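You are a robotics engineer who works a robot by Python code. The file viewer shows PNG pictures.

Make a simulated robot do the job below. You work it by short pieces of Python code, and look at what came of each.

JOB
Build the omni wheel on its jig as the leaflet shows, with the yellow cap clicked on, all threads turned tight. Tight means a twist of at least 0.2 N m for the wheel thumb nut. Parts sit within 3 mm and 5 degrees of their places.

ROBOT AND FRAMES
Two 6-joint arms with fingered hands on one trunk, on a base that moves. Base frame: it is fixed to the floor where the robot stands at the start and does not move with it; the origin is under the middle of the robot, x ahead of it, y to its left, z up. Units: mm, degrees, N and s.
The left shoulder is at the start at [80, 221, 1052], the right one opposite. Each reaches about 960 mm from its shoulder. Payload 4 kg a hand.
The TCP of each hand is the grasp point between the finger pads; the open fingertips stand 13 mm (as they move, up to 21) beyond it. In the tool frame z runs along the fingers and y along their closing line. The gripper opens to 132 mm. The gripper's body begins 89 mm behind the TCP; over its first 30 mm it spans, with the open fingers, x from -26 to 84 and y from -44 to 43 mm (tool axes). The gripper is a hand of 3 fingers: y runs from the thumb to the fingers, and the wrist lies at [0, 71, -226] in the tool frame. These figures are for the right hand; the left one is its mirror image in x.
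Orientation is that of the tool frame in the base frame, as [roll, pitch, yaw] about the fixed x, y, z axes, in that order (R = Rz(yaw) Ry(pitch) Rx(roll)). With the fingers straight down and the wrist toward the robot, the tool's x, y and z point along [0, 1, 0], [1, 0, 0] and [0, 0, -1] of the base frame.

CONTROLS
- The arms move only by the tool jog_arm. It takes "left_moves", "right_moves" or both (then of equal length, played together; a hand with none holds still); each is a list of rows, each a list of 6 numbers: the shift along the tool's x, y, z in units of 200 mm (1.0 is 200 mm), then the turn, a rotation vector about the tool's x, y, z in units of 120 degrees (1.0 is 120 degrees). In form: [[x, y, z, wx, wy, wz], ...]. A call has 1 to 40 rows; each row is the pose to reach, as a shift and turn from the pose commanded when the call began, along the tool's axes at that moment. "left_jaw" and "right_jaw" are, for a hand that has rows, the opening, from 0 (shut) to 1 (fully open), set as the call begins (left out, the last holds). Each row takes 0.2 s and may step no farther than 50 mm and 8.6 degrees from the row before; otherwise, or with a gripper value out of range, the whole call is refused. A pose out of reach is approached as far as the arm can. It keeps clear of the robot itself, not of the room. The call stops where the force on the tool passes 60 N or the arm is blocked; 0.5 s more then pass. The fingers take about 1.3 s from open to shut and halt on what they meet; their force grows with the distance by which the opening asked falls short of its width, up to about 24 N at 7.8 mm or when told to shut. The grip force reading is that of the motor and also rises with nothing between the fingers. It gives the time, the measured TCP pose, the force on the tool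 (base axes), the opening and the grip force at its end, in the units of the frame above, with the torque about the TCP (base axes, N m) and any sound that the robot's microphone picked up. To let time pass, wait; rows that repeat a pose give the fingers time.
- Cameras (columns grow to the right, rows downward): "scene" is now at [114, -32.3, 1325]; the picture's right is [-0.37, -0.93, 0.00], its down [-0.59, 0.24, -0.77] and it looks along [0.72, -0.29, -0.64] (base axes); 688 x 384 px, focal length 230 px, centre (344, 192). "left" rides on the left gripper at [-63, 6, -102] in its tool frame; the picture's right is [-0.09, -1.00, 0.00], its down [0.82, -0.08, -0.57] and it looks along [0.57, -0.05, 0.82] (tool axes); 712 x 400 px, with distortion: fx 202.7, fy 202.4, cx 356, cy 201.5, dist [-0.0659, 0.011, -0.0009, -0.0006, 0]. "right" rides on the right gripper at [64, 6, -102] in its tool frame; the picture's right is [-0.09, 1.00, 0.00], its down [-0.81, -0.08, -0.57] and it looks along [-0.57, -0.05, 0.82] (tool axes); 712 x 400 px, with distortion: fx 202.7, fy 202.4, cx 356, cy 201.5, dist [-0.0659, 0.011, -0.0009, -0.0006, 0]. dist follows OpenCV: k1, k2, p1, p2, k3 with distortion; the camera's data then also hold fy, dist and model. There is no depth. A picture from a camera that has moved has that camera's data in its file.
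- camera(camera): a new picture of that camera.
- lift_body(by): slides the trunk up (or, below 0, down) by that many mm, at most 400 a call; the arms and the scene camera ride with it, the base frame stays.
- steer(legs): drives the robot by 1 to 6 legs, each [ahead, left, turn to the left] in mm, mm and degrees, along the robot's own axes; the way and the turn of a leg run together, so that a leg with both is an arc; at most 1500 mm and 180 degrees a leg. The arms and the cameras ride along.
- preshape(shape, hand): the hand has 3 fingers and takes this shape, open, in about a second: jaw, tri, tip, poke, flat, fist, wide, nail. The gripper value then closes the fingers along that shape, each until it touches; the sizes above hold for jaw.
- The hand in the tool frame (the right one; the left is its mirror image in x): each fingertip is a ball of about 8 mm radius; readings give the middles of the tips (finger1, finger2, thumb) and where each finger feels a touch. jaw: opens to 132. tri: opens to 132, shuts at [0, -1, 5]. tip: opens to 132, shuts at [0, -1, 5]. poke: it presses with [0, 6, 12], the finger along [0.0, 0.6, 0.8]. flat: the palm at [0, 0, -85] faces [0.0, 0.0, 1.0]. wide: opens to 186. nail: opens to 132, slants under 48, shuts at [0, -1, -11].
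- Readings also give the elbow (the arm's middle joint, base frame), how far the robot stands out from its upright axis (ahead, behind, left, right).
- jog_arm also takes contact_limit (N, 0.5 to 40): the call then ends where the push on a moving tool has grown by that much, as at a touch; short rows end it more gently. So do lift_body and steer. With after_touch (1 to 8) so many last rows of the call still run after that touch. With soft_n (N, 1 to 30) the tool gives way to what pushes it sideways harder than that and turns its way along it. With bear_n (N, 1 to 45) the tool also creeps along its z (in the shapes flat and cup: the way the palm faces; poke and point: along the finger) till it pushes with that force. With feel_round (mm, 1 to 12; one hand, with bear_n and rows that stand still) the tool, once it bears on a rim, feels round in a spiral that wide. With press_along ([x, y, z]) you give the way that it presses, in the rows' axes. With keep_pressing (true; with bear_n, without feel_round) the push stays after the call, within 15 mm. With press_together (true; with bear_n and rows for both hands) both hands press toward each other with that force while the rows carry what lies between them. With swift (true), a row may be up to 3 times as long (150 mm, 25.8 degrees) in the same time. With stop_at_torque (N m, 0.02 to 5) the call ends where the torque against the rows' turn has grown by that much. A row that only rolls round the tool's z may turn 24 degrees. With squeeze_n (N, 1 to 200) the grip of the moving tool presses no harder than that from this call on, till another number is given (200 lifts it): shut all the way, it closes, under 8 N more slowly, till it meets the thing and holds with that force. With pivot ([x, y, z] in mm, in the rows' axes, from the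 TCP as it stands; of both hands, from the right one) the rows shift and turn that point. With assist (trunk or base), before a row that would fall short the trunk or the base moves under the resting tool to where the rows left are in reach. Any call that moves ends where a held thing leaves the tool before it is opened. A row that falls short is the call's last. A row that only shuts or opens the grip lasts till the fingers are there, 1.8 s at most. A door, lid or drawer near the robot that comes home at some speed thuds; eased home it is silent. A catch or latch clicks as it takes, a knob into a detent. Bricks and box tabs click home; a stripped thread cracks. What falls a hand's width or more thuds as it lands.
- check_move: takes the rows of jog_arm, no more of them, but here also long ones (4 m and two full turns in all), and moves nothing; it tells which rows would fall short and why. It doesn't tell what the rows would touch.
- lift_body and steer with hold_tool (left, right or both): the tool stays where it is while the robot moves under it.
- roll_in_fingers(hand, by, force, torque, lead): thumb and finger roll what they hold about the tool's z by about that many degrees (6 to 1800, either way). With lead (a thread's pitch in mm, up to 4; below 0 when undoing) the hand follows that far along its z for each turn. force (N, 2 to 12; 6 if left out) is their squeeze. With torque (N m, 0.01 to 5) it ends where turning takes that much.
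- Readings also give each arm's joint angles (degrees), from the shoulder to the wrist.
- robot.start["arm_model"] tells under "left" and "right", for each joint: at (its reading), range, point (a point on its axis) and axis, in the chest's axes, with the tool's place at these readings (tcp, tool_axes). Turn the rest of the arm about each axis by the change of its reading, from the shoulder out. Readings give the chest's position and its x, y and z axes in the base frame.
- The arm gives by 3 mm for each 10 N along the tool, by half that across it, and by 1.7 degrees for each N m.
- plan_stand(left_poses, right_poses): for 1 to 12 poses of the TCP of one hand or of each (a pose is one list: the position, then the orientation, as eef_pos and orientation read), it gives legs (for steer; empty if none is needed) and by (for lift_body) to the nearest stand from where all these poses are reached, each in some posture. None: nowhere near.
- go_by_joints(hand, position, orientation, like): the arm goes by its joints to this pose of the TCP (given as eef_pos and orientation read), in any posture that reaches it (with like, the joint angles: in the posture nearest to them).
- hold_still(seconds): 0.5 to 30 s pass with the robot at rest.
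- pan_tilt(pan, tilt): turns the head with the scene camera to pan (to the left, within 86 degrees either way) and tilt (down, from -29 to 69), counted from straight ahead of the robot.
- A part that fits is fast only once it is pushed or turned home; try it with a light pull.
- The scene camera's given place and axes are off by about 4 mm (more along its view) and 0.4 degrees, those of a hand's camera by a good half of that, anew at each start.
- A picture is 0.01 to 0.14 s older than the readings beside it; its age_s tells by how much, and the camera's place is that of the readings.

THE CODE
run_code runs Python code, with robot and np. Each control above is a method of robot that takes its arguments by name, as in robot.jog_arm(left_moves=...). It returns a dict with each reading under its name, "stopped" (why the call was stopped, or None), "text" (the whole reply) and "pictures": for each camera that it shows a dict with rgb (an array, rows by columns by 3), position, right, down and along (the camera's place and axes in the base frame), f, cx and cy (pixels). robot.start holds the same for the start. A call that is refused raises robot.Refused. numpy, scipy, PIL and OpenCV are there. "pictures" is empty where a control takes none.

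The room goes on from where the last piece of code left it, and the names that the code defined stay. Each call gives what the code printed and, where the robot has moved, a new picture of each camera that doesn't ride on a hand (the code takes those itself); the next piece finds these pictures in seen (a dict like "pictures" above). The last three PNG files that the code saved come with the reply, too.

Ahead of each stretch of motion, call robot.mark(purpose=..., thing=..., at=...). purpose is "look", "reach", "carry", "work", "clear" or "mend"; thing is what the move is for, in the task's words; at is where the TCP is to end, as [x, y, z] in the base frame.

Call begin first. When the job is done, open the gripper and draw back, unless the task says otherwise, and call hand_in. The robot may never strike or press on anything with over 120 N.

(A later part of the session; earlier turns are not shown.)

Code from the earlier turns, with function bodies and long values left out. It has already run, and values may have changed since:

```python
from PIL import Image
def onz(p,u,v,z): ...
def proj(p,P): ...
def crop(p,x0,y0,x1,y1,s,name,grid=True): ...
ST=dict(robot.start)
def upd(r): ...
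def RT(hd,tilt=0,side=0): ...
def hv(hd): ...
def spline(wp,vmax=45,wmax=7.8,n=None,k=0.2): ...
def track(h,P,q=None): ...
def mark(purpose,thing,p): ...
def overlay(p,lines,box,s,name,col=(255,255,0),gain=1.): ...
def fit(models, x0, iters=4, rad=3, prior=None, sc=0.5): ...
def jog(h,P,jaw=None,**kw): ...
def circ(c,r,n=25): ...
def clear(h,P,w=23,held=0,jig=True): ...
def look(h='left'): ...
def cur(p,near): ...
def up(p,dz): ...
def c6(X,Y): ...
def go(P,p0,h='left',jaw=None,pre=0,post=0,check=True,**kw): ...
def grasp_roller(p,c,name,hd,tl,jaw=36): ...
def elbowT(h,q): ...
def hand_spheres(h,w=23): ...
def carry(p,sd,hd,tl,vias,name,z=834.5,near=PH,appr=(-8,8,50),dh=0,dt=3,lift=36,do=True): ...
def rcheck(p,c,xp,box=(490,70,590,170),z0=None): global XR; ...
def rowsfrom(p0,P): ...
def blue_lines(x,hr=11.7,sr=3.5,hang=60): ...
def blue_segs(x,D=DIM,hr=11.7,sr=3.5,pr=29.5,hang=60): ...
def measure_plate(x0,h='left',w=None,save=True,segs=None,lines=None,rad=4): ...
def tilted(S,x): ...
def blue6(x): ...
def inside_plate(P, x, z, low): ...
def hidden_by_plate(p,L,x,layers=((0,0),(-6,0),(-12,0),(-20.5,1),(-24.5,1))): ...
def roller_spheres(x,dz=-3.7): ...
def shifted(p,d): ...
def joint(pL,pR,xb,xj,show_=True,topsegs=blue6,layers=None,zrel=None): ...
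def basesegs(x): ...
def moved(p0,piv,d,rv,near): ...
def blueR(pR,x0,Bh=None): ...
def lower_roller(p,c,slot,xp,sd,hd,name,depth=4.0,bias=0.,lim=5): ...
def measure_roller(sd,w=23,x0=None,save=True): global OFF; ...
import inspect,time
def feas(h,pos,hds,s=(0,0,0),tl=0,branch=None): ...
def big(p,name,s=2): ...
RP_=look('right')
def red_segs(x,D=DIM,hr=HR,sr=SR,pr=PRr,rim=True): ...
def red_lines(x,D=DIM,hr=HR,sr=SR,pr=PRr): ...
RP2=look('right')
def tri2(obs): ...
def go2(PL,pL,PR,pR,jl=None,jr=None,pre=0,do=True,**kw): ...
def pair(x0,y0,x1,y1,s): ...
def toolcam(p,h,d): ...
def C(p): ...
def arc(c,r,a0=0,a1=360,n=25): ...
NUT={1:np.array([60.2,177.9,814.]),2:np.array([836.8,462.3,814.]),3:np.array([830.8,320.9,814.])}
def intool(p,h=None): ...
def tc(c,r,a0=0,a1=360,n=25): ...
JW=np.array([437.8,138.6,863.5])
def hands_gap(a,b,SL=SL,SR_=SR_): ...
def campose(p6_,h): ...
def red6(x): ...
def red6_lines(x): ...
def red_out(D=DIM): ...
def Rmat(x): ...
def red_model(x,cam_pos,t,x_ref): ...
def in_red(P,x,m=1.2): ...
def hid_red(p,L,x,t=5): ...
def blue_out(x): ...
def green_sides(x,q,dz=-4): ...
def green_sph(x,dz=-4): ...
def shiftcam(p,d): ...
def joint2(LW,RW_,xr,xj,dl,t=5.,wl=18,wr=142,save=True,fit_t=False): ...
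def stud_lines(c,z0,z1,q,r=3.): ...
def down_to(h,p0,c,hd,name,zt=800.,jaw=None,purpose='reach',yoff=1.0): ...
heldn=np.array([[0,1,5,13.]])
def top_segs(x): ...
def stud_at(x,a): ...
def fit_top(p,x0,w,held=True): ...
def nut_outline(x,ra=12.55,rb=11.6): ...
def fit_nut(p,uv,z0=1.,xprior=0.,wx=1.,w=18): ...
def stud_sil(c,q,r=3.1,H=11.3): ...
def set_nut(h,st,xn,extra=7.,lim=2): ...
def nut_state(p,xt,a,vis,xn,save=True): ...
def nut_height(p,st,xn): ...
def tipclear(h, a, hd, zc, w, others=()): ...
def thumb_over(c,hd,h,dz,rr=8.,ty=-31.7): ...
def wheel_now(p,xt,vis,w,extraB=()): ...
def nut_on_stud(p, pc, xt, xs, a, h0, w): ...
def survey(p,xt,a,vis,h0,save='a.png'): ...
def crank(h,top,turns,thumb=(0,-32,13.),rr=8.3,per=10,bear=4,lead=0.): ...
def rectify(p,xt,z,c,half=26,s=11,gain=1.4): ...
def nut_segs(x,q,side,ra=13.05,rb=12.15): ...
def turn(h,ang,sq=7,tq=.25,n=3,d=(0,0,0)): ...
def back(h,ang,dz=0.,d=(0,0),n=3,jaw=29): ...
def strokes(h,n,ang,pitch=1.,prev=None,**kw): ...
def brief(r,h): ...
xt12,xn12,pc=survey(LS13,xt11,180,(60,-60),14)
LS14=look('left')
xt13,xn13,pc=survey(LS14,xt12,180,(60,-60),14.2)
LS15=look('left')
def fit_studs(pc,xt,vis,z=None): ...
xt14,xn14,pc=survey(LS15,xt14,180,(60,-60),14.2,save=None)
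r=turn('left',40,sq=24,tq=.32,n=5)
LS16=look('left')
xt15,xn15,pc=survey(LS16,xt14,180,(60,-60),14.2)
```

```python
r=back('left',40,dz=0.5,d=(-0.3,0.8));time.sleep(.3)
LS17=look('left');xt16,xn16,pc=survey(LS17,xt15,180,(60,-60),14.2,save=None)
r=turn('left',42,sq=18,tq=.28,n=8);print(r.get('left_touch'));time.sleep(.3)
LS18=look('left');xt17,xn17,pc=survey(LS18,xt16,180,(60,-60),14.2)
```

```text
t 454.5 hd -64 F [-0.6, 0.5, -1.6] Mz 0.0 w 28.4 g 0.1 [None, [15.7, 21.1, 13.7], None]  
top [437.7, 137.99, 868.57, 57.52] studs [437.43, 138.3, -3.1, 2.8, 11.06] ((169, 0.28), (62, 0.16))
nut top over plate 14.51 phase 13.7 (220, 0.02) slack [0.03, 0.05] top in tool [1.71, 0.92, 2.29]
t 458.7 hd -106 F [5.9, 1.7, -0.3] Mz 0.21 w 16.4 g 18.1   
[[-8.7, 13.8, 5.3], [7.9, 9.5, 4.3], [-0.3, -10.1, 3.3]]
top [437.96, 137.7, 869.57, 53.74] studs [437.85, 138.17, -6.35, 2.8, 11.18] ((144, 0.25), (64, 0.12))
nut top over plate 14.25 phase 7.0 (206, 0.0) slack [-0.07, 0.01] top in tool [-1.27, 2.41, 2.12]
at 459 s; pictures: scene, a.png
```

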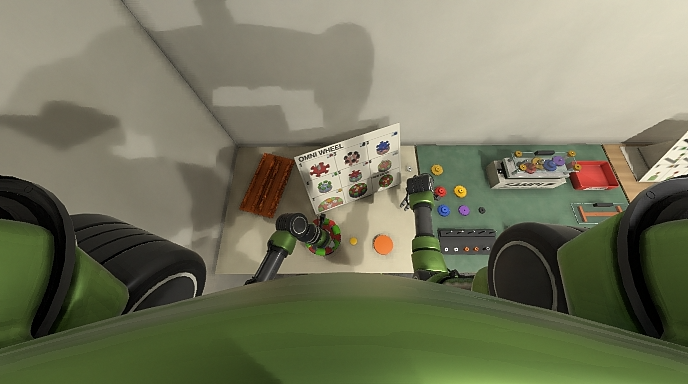

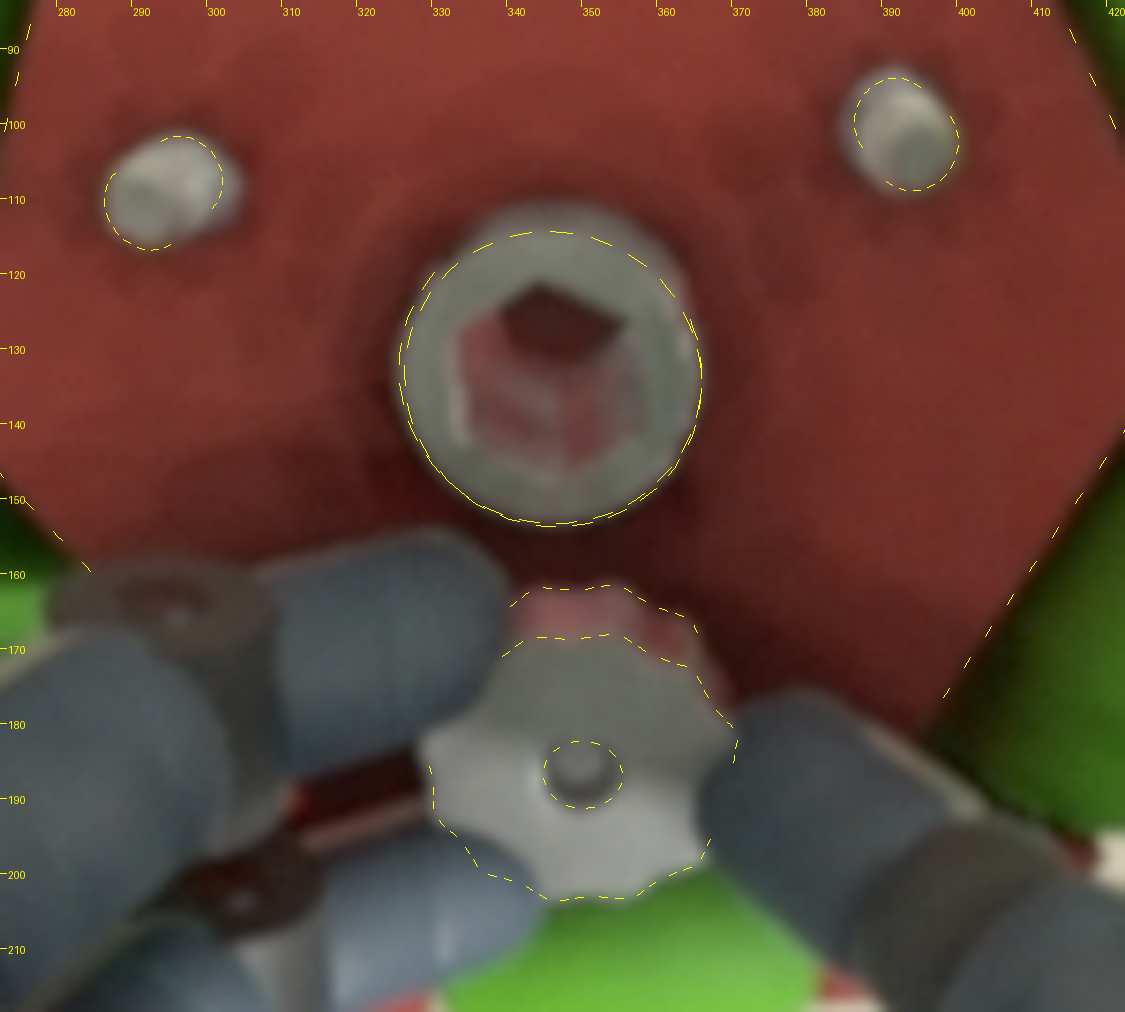

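```python
def back(h,ang,dz=0.,d=(0,0),n=3,jaw=30):
    d=[d[0]/200,d[1]/200,dz/200];rows=[[0.]*6,d+[0,0,0]]+[d+[0,0,-ang*(i+1)/n/120] for i in range(n)]
    r=jog(h,rows,jaw=jaw);brief(r,h);return r
r=back('left',36,dz=0.,d=(0,0),n=2);time.sleep(.3)
LS19=look('left');xt18,xn18,pc=survey(LS19,xt17,180,(60,-60),14.2)
out=Image.new('RGB',(1320,440))
for i,(q,x) in enumerate(((LS14,xt13),(LS17,xt16),(LS19,xt18))):
    im,d,f=rectify(q,x,14.3,(0,-30),half=20,gain=1.0)
    for a in range(0,360,30):d.line([f(14*np.cos(np.radians(a)),-30+14*np.sin(np.radians(a))),f(16*np.cos(np.radians(a)),-30+16*np.sin(np.radians(a)))],fill=(255,255,0))
    out.paste(im,(440*i,0))
out.save('b.png')
```

```text
t 461.9 hd -70 F [-0.1, -0.1, -0.2] Mz 0.0 w 30.4 g 0.1   
top [438.05, 138.0, 868.92, 54.41] studs [437.88, 138.25, -5.86, 2.92, 11.06] ((169, 0.26), (63, 0.13))
nut top over plate 14.19 phase 7.3 (220, 0.02) slack [-0.13, -0.0] top in tool [1.22, 3.24, 2.94]
at 462 s; pictures: scene, a.png, b.png
```

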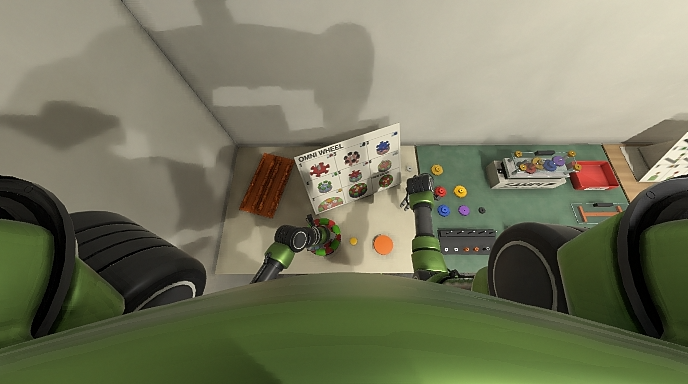

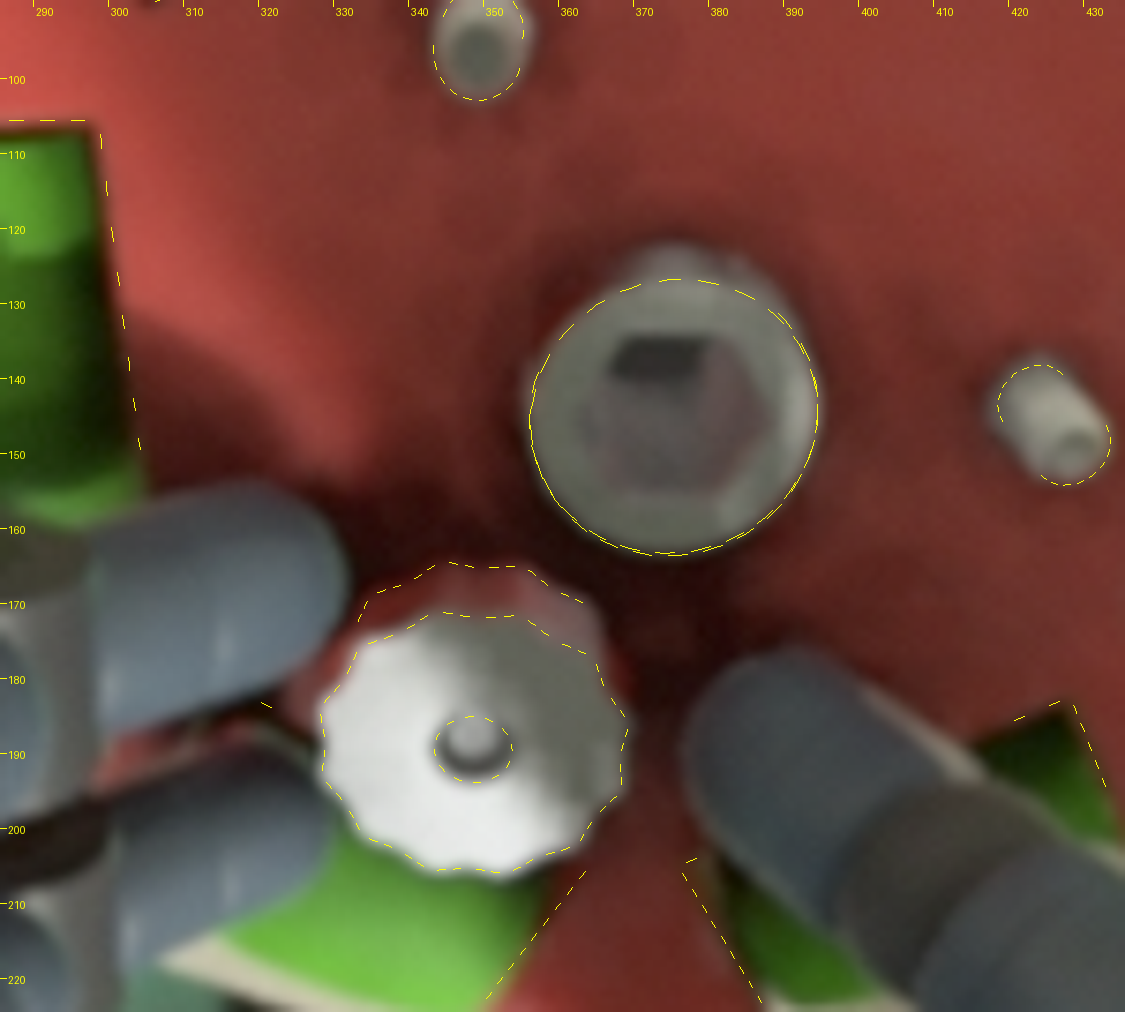

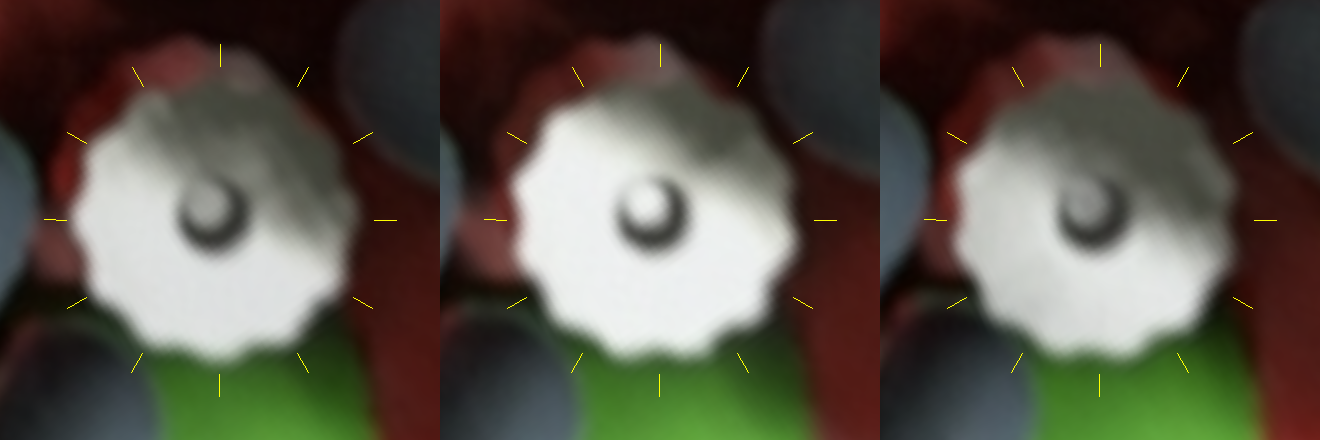

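```python
r=turn('left',32,sq=24,tq=.27,n=6,d=(0.3,1.2,.3));print(r.get('left_touch'),r['text'].split('\n')[-2:]);time.sleep(.3)
LS20=look('left');xt19,xn19,pc=survey(LS20,xt18,180,(60,-60),14.2)
```

```text
t 463.8 hd -101 F [5.2, 0.2, 0.1] Mz 0.26 w 20.0 g 23.9   
[[-8.3, 12.7, 5.3], [8.6, 10.1, 3.7], [0.0, -10.9, 2.2]] ['chest axes: [[0.9002, -0.4354, -0.0004], [0.4354, 0.9002, -0.0001], [0.0004, -0.0001, 1.0]]', 'head pan, tilt: [0.1, 68.7]']
top [437.78, 136.9, 869.59, 53.31] studs [437.54, 137.29, -7.28, 2.67, 11.1] ((144, 0.25), (64, 0.22))
nut top over plate 14.07 phase 4.4 (211, 0.0) slack [0.16, -0.02] top in tool [-1.21, 1.62, 1.87]
at 464 s; pictures: scene, a.png
```

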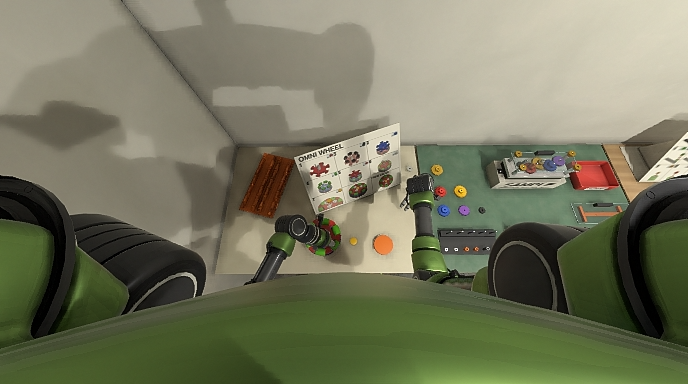

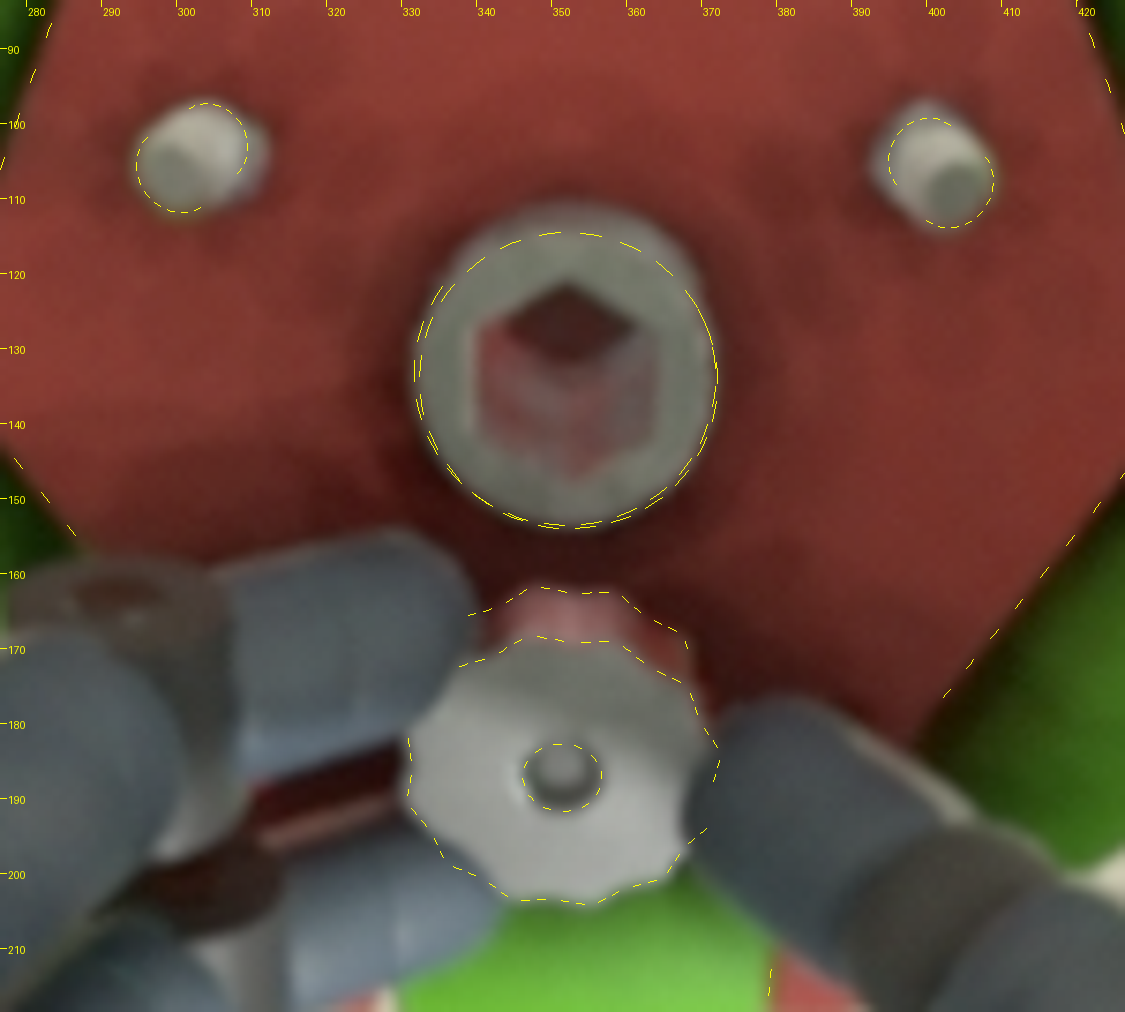

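```python
XT=xt19.copy();WA=XT[3]-59.9
S_={a:np.r_[JW[:2],886.]+30*hv(a+WA) for a in(60,-60)};print(S_)
print('R -65',feas('right',S_[-60],list(range(0,60,4)),(0,0,0),0,'f'),'R 55',feas('right',S_[60],list(range(-90,30,5)),(0,0,0),0,'f'))
print('L -65',feas('left',S_[-60],list(range(-30,90,5)),(0,0,0),0,'n'))
p0=cur(LS20,-101)
waitL=np.array([255,175,925,-292,-4,0.])
P=spline([p0,up(p0,26),[370,150,918,-132,-10,0],[300,195,905,-178,-20,0],[255,205,905,-235,-17,0],waitL],vmax=40,wmax=8.2)
Q,w=track('left',P);print(len(P),clear('left',P[1:],34),w);print(np.c_[P,Q,[elbowT('left',q)[0] for q in Q]][::2])
print(robot.check_move(left_moves=[[0.]*6]+rowsfrom(p0,P))['text'])
```

```text
{60: array([413.7, 156.5, 886. ]), -60: array([465.3, 150.5, 886. ])}
R -65 [[0, 36]] R 55 [[-70, 25]]
L -65 [[-30, 85]]
27 {'wheel': (16.2, 6), 'hub': (28.9, 2), 'stud': (21.4, 1)} 9.658693633698426e-12
[[ 435.3  106.   898.6 -101.5   -0.3   -0.3  -20.5  -30.9    0.   111.8   40.3  -77.5   91.4  250.6]
 [ 412.5  121.5  916.5 -111.6   -3.7   -0.2  -16.3  -28.9    0.   114.4   36.1  -89.7   83.4  265.1]
 [ 379.9  143.5  917.9 -126.9   -8.5   -0.   -12.   -26.1    0.   113.6   28.8 -100.6   67.4  279.5]
 [ 351.8  162.5  916.3 -142.3  -12.9    0.    -8.7  -24.6    0.   112.8   20.2 -106.7   49.2  288.4]
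 [ 326.5  180.5  910.3 -157.7  -17.2    0.    -4.8  -24.1    0.   111.6   10.7 -107.8   28.7  296.6]
 [ 305.   193.1  905.3 -173.5  -19.8    0.     0.3  -23.8    0.   110.5    2.2 -106.9    6.6  307.3]
 [ 287.5  198.3  905.  -189.5  -19.8    0.     5.4  -22.9    0.   109.8   -5.3 -106.6  -15.5  317.1]
 [ 271.   202.   905.  -205.5  -19.2    0.     9.6  -21.5    0.   108.9  -12.2 -104.5  -36.3  323.6]
 [ 258.9  204.3  905.  -221.5  -18.1    0.    11.8  -20.2    0.   107.9  -17.8 -100.9  -54.6  325.9]
 [ 255.   204.9  905.1 -237.5  -16.8    0.    11.6  -19.5    0.   107.5  -21.8  -96.4  -69.8  324.7]
 [ 255.   201.3  907.7 -253.3  -14.4    0.     9.5  -20.1    0.   108.3  -25.4  -91.7  -82.7  322. ]
 [ 255.   193.1  913.4 -268.9  -10.8    0.     6.2  -22.2    0.   110.5  -29.2  -86.2  -93.7  318.2]
 [ 255.   181.6  920.9 -284.4   -6.4    0.     2.4  -26.     0.   113.8  -32.7  -79.2 -102.8  312. ]
 [ 255.   175.   925.  -292.    -4.     0.     0.5  -28.5    0.   115.7  -34.3  -74.9 -106.8  307.8]]
every row is in reach
left fingertips at the last pose, as now bent (base frame): [[730.0, -51.0, 921.0], [749.0, -66.0, 922.0], [764.0, -37.0, 922.0]]
at 464 s; pictures: scene
```

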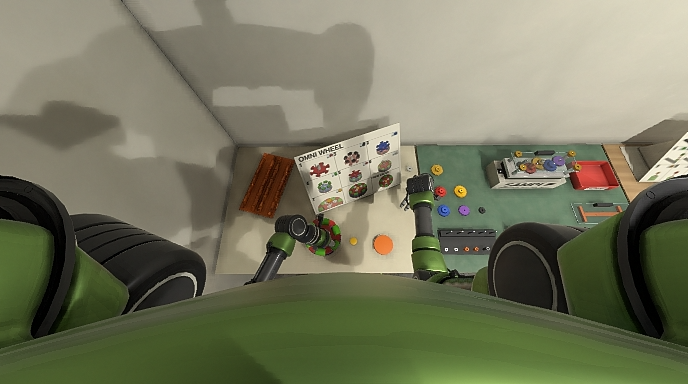

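```python
mark('clear','thumb nut',waitL);go(P,p0,jaw=34,pre=1)
mark('reach','thumb nut',np.r_[NUT[3][:2],814])
r=upd(robot.preshape(shape='tip',hand='right'));time.sleep(.4)
RN5=look('right');LW5=look('left');print(cur(RN5,-42),cur(LW5,-292));big(LW5,'a.png');overlay(RN5,[],(330,145,382,195),14,'b.png')
```

```text
t 471.7 stopped None
left [751.8, -47.5, 926.0] [176.0, -0.1, -48.3] F [0.4, -1.7, -0.5] M [-0.01, 0.02, 0.02] w 34.7 g 0.0 q [0.5, -28.3, 0.0, 115.8, -34.2, -74.6, -107.3]
   >> ["left joints allow a turn about the tool's z of: [40.0, -60.0]"]
[832.8 320.4 847.2 -42.3   0.6  -0.2] [ 254.9  179.9  925.9 -292.5   -4.    -0.1]
at 473 s; pictures: scene, a.png, b.png
```

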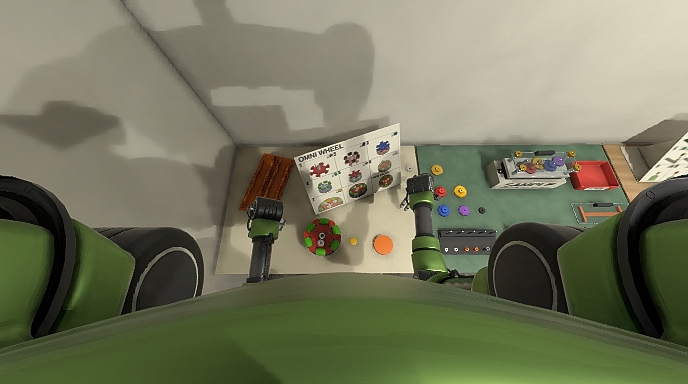

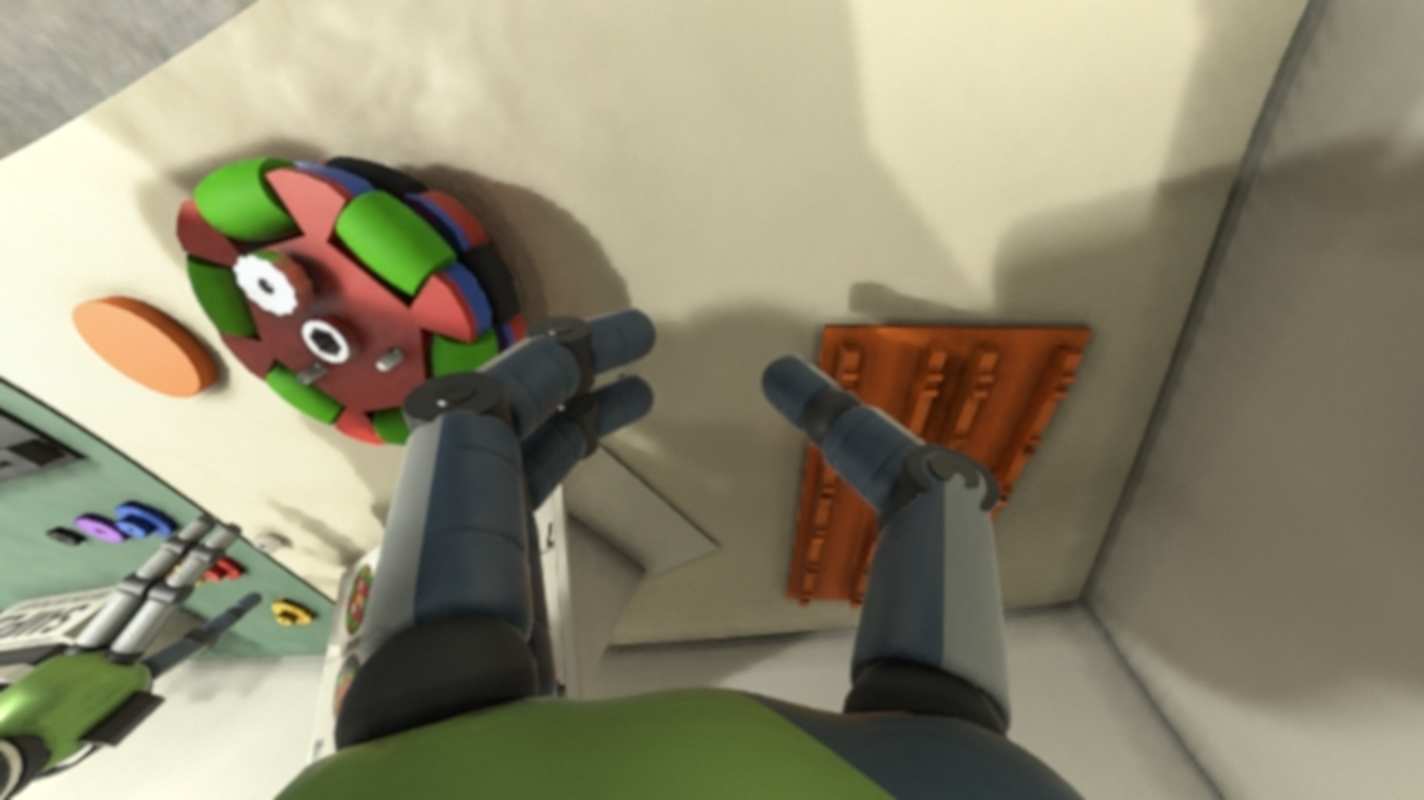

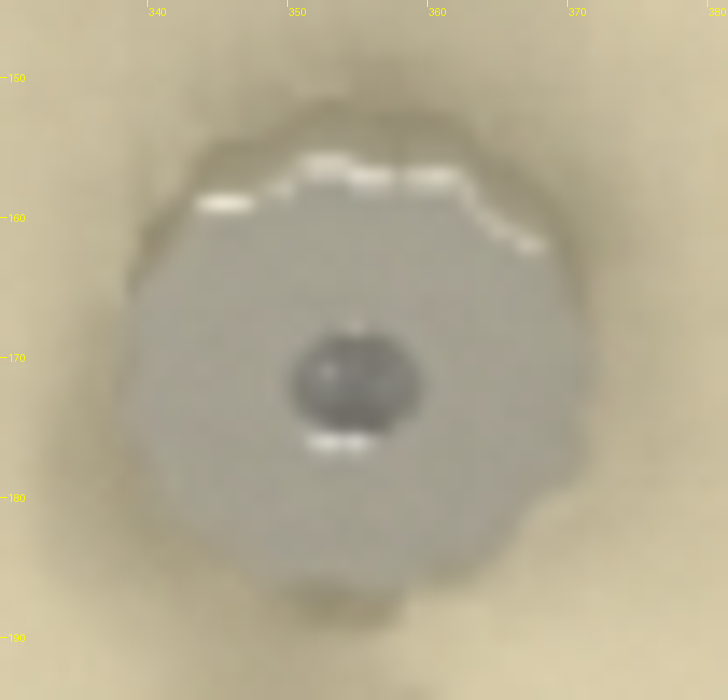

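```python
NUT[3]=onz(C(RN5),354.9,172.0,814.);print(NUT[3])
RN6=down_to('right',cur(RN5,-42),NUT[3],-42,'thumb nut',jaw=40,yoff=1.5)
print(cur(RN6,-42),ST['right_fingertips']);q,xn,qq,L=fit_nut(RN6,(356,189),z0=2,wx=0);print(xn.round(2),qq);overlay(q,list(L),(300,140,420,225),9,'a.png')
```

```text
[831.  322.4 814. ]
t 476.0 stopped None
right [631.2, -628.3, 815.6] [-179.8, 0.1, -157.4] F [0.0, -0.5, 0.1] M [0.03, -0.02, -0.04] w 40.2 g 0.2 q [6.3, -6.4, 0.0, 78.9, 147.0, 42.9, 53.9]
   >> ['right_touch: [-, [-10.4, 29.3, 14.8], -]', "right joints allow a turn about the tool's z of: [120.0, -10.0]", 'a touch in row 8; it went on from row 10']
[832.  323.1 815.1 -41.8   0.1   0.1] [[11.8, 27.9, 4.7], [-12.0, 29.8, 6.2], [0.4, -29.2, 3.8]]
[ 1.1  1.7  0.8 -2.5] (70, 0.12)
at 476 s; pictures: scene, a.png
```

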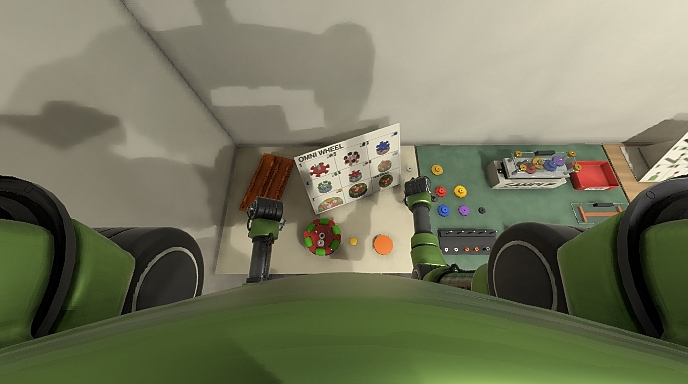

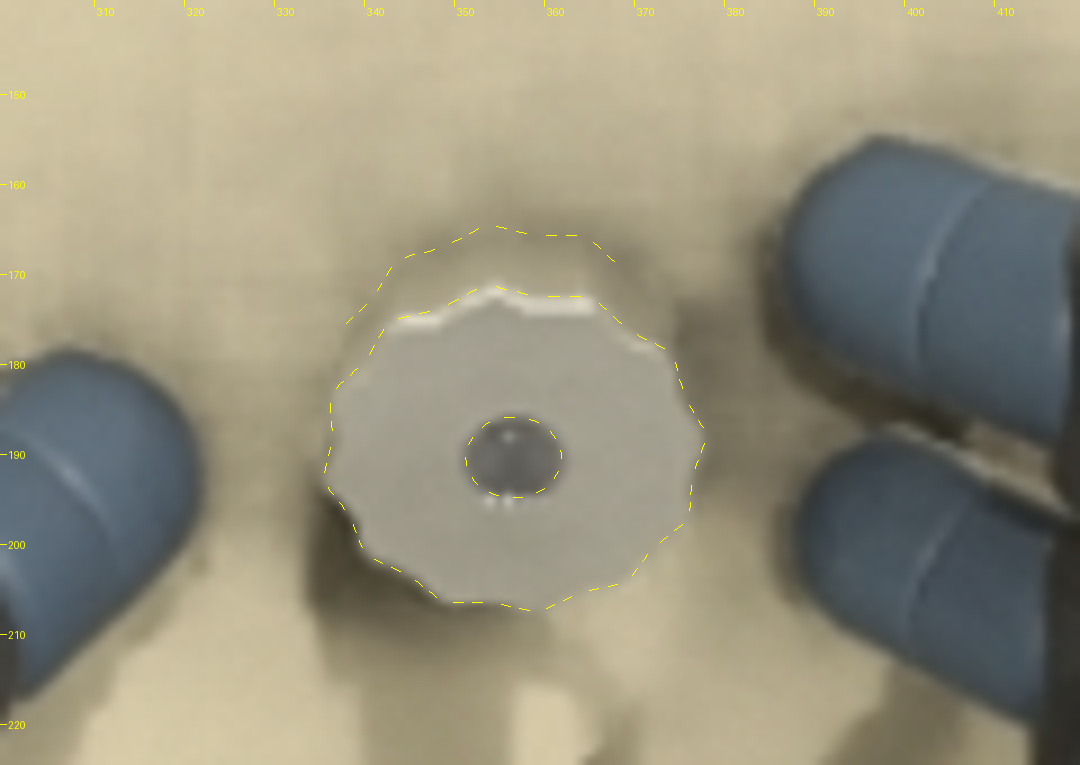

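```python
r=jog('right',[[.7/200,0,-.4/200,0,0,0]]*2,jaw=0,squeeze_n=5);brief(r,'right');print(r.get('right_touch'));time.sleep(.3)
RN7=look('right');q,xn,qq,L=fit_nut(RN7,(357,190),z0=1,wx=.5);print(xn.round(2),qq)
p0=cur(RN7,-42);hov=np.r_[S_[-60][:2],902,26,0,0];hov[:3]-=RT(26)@[xn[0],xn[1],0]
P=spline([p0,up(p0,20),[730,262,862,-26,0,0],[570,185,902,6,0,0],[495,160,908,21,0,0],hov],vmax=40,wmax=7.5)
Q,w=track('right',P);cl=clear('right',P[:-2],18,held=heldn);print(len(P),cl,w,Q.min(0),Q.max(0),hands_gap(cur(LW5,-292),up(hov,-15),hand_spheres('left',34),hand_spheres('right',18)))
if w<.5 and ST['right_width']>14 and cl['leaf'][0]>12:
    mark('carry','thumb nut',hov);go(P,p0,h='right');time.sleep(.5)
    RS=look('right');print(cur(RS,26));overlay(RS,[],(220,30,500,290),4,'a.png',gain=1.5)
```

```text
t 477.6 hd -42 F [0.6, -0.2, 0.3] Mz 0.01 w 20.0 g 4.9   
[[6.8, 13.4, 5.0], [-6.5, 13.2, 4.9], [-0.1, -11.1, 4.4]]
[ 0.1  1.9  0.5 -1.9] (67, 0.14)
13 {'wheel': (8.9, 10), 'hub': (47.4, 10), 'stud': (30.9, 10)} 6.123020760724289e-09 [-63.3 -23.3   0.   82.1 148.5  45.2  46.3] [  6.5  -7.1   0.  107.1 152.3  57.6  53.4] 75.19343267298453
Traceback (most recent call last):
  File "code179", line 6, in <module>
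    if w<.5 and ST['right_width']>14 and cl['leaf'][0]>12:
                                         ~~^^^^^^^^
KeyError: 'leaf'
at 478 s; pictures: scene
```

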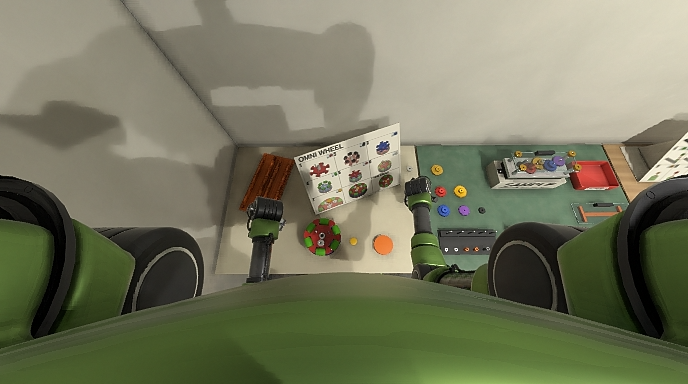

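```python
mark('carry','thumb nut',hov);go(P,p0,h='right');time.sleep(.5)
RS=look('right');print(cur(RS,26))
def aim_nut(p,xt,a,vis,xn):
    w=ST[p['hand']+'_width'];pc,xt,qq,k=fit_top(p,xt,w)
    xs,q2,L=fit_studs(pc,xt,vis)
    tg=np.r_[xs[:2],xt[2]+11.3]+30*hv(a+xs[2]);st=pc['R'].T@(tg-pc['T'])
    q,xn,q3,Ln=fit_nut(p,proj(intool(p),xn[:3])[0],z0=xn[2],wx=.7)
    print('top',xt.round(2).tolist(),qq,'studs',np.round(xs,2).tolist(),q2,'| nut',xn.round(2).tolist(),q3,'stud',st.round(2).tolist(),'| off',(st-xn[:3])[:2].round(2).tolist(),'nut top over plate %.2f'%(st[2]+11.3-xn[2]))
    m=proj(pc,xt[:3])[0];overlay(pc,list(top_segs(xt)[k])+list(L)+[circ(tg,3),circ(np.r_[xs[:2],xt[2]+14.2]+30*hv(180+xs[2]),13)],(m[0]-130,max(0,m[1]-110),m[0]+130,m[1]+110),4.4,'a.png',gain=1.4);overlay(q,list(Ln),(310,145,400,225),9,'b.png',gain=1.2)
    return xt,xn,st
xtR,xn,st=aim_nut(RS,np.r_[438.2,139.1,870,54.5],-60,(60,),xn)
```

```text
t 480.8 stopped None
right [636.0, -222.4, 901.9] [-180.0, 0.3, -90.0] F [0.0, -0.3, -0.4] M [0.01, 0.01, 0.0] w 19.1 g 5.0 q [-63.7, -14.2, 0.0, 101.2, 152.0, 56.6, 47.0]
   >> ['right_touch: [[7.2, 12.5, 4.7], [-6.6, 12.9, 5.5], [-0.4, -10.9, 3.9]]', "right joints allow a turn about the tool's z of: [90.0, -10.0]"]
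[462.3 152.7 904.3  25.8   0.1   0.2]
top [437.49, 139.65, 871.32, 54.26] (120, 0.14) studs [437.07, 139.89, -6.41, 2.76, 10.84] (43, 0.14) | nut [-0.54, 1.71, 1.27, 27.58] (75, 0.22) stud [1.76, 1.72, 21.63] | off [2.3, 0.01] nut top over plate 31.66
at 481 s; pictures: scene, a.png, b.png
```

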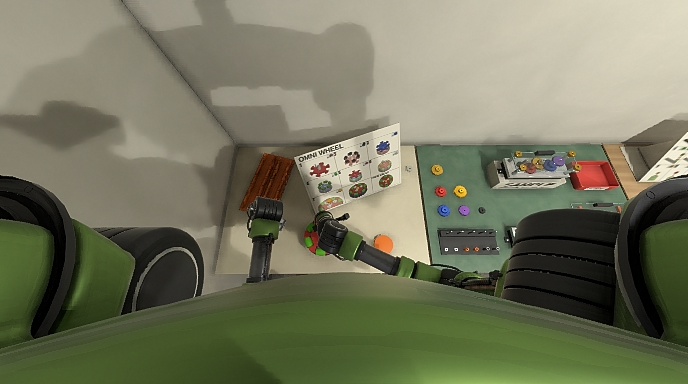

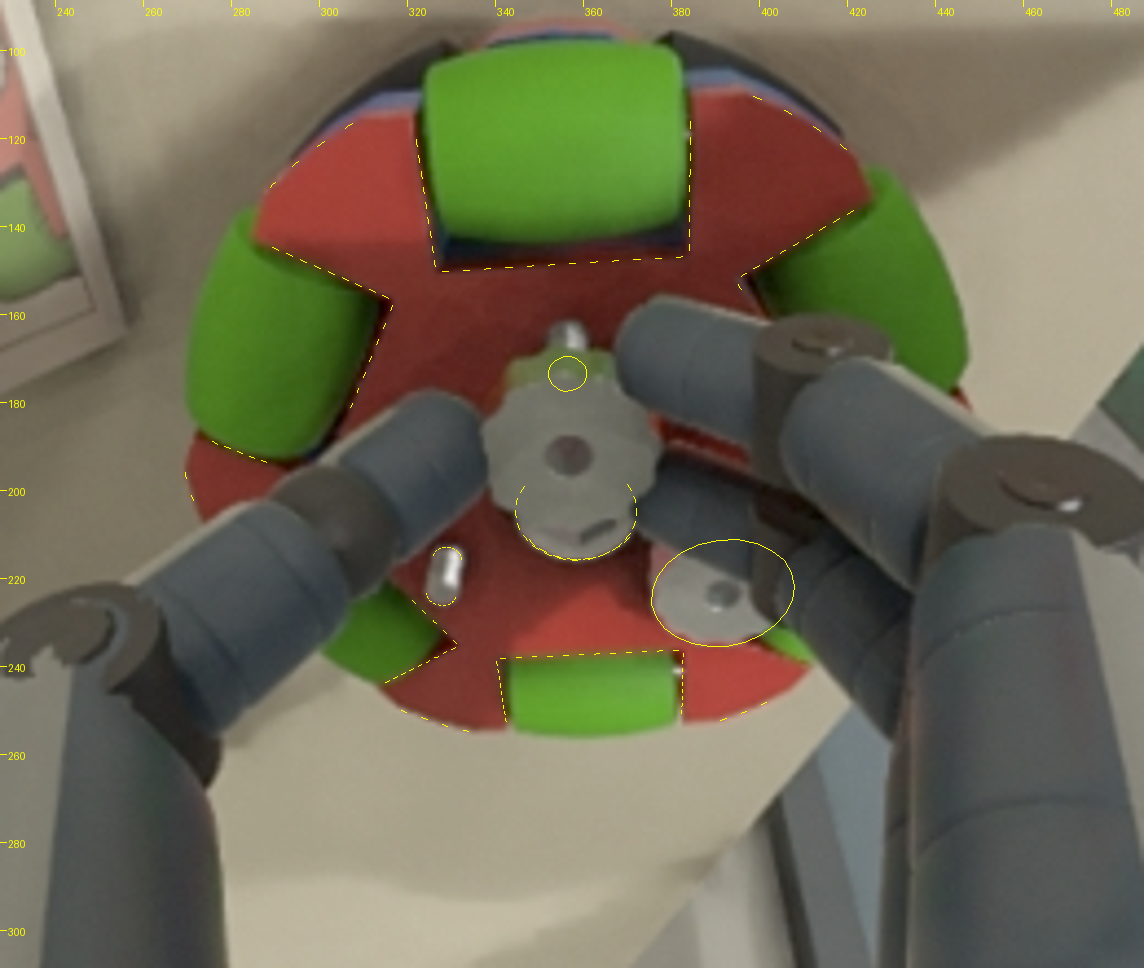

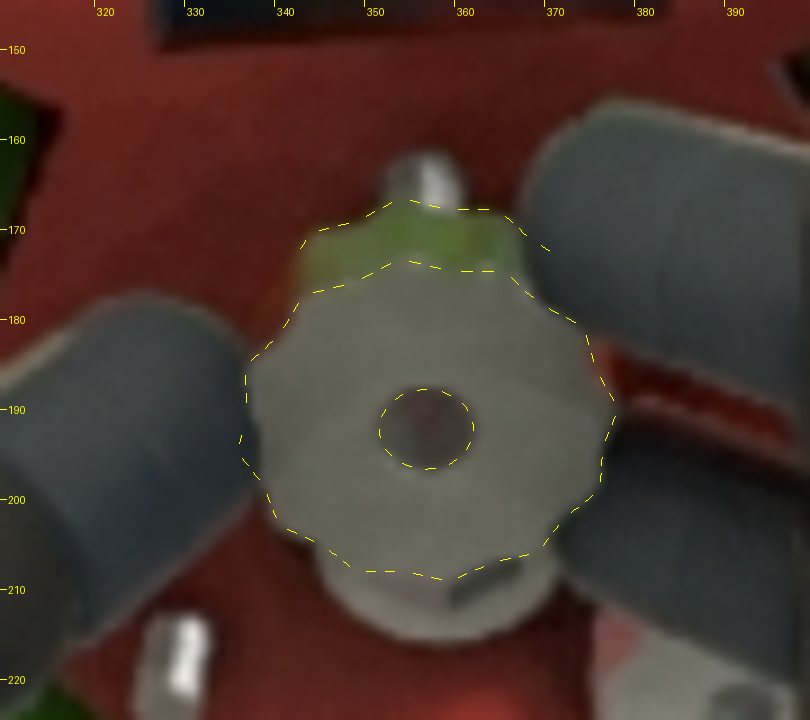

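```python
def set_nut(h,st,xn,d=None,lim=3.2):
    d=st[:2]-xn[:2] if d is None else d;H=st[2]-(xn[2]+14)
    zs=[max(.3,(H-3.5)/2),max(.6,H-3.5),H-1.8]+list(np.arange(H,H+9.1,1.5))
    rows=[[d[0]/200,d[1]/200,z/200,0,0,0] for z in zs]
    r=jog(h,rows,contact_limit=lim);brief(r,h);print(np.round(zs,1));time.sleep(.4);return look(h)
mark('carry','thumb nut',np.r_[S_[-60][:2],889])
RS2=set_nut('right',st,xn,d=np.array([2.0,0.]))
xtR2,xn2,st2=aim_nut(RS2,xtR,-60,(60,),xn)
```

```text
t 483.4 hd 26 F [0.3, -0.6, -2.0] Mz -0.01 w 15.0 g 4.9   stopped in row 10 (right hand): the force on the tool changed by as much as was asked; the commanded pose now lies on th
[ 1.4  2.9  4.6  6.4  7.9  9.4 10.9 12.4 13.9 15.4]
top [438.62, 138.92, 870.02, 54.44] (117, 0.15) studs [438.46, 139.08, -6.06, 2.64, 11.09] (44, 0.1) | nut [-0.79, 1.57, 1.1, -0.09] (72, 0.17) stud [-1.0, 1.45, 8.68] | off [-0.21, -0.12] nut top over plate 18.88
at 483 s; pictures: scene, a.png, b.png
```

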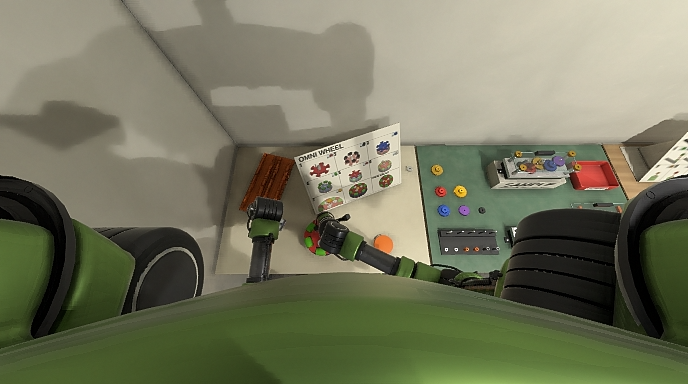

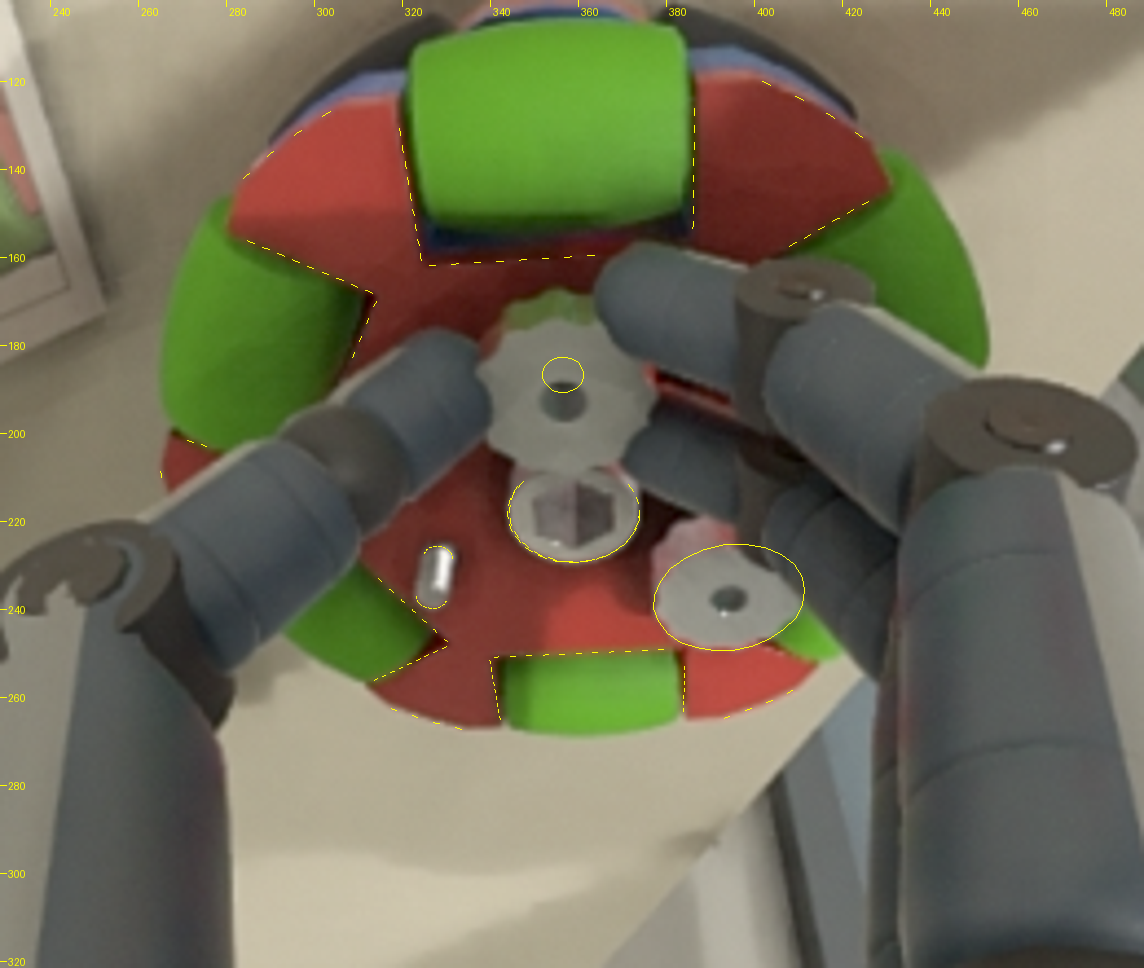

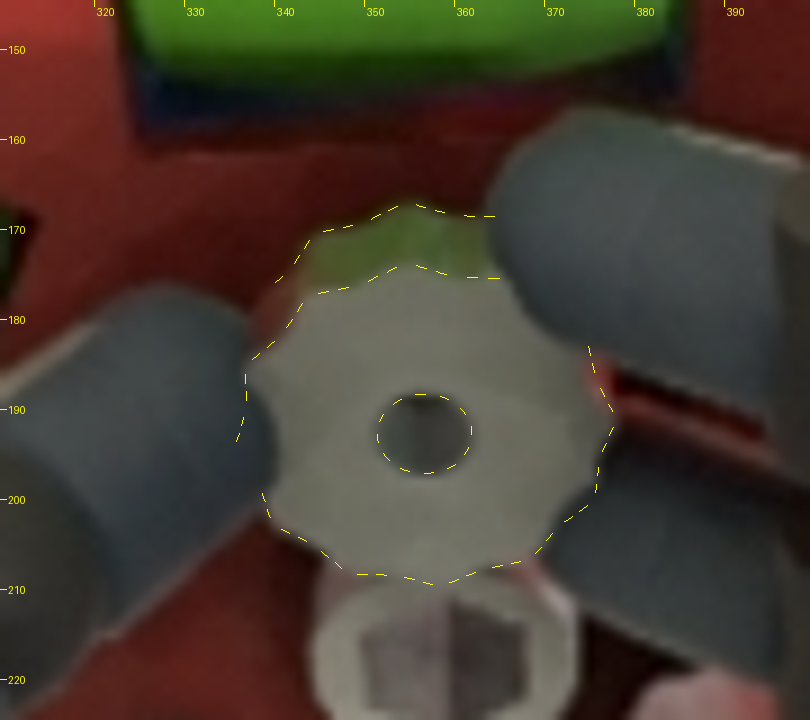

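```python
V=[C(P_) for P_ in (RP_,RP2,RN5)]
crop(RN5,280,225,400,365,7,'a.png');crop(RP2,335,220,415,370,6.5,'b.png');crop(RP_,280,230,345,370,7,'c.png')
for v in V: print(proj(v,np.array([[793,400,800.],[767.2,468.3,931.5]])))
```

```text
[[292.  243.8]
 [311.8 332.7]]
[[350.  236.5]
 [382.  318.8]]
[[332.  237.6]
 [285.4 423.1]]
at 483 s; pictures: a.png, b.png, c.png
```

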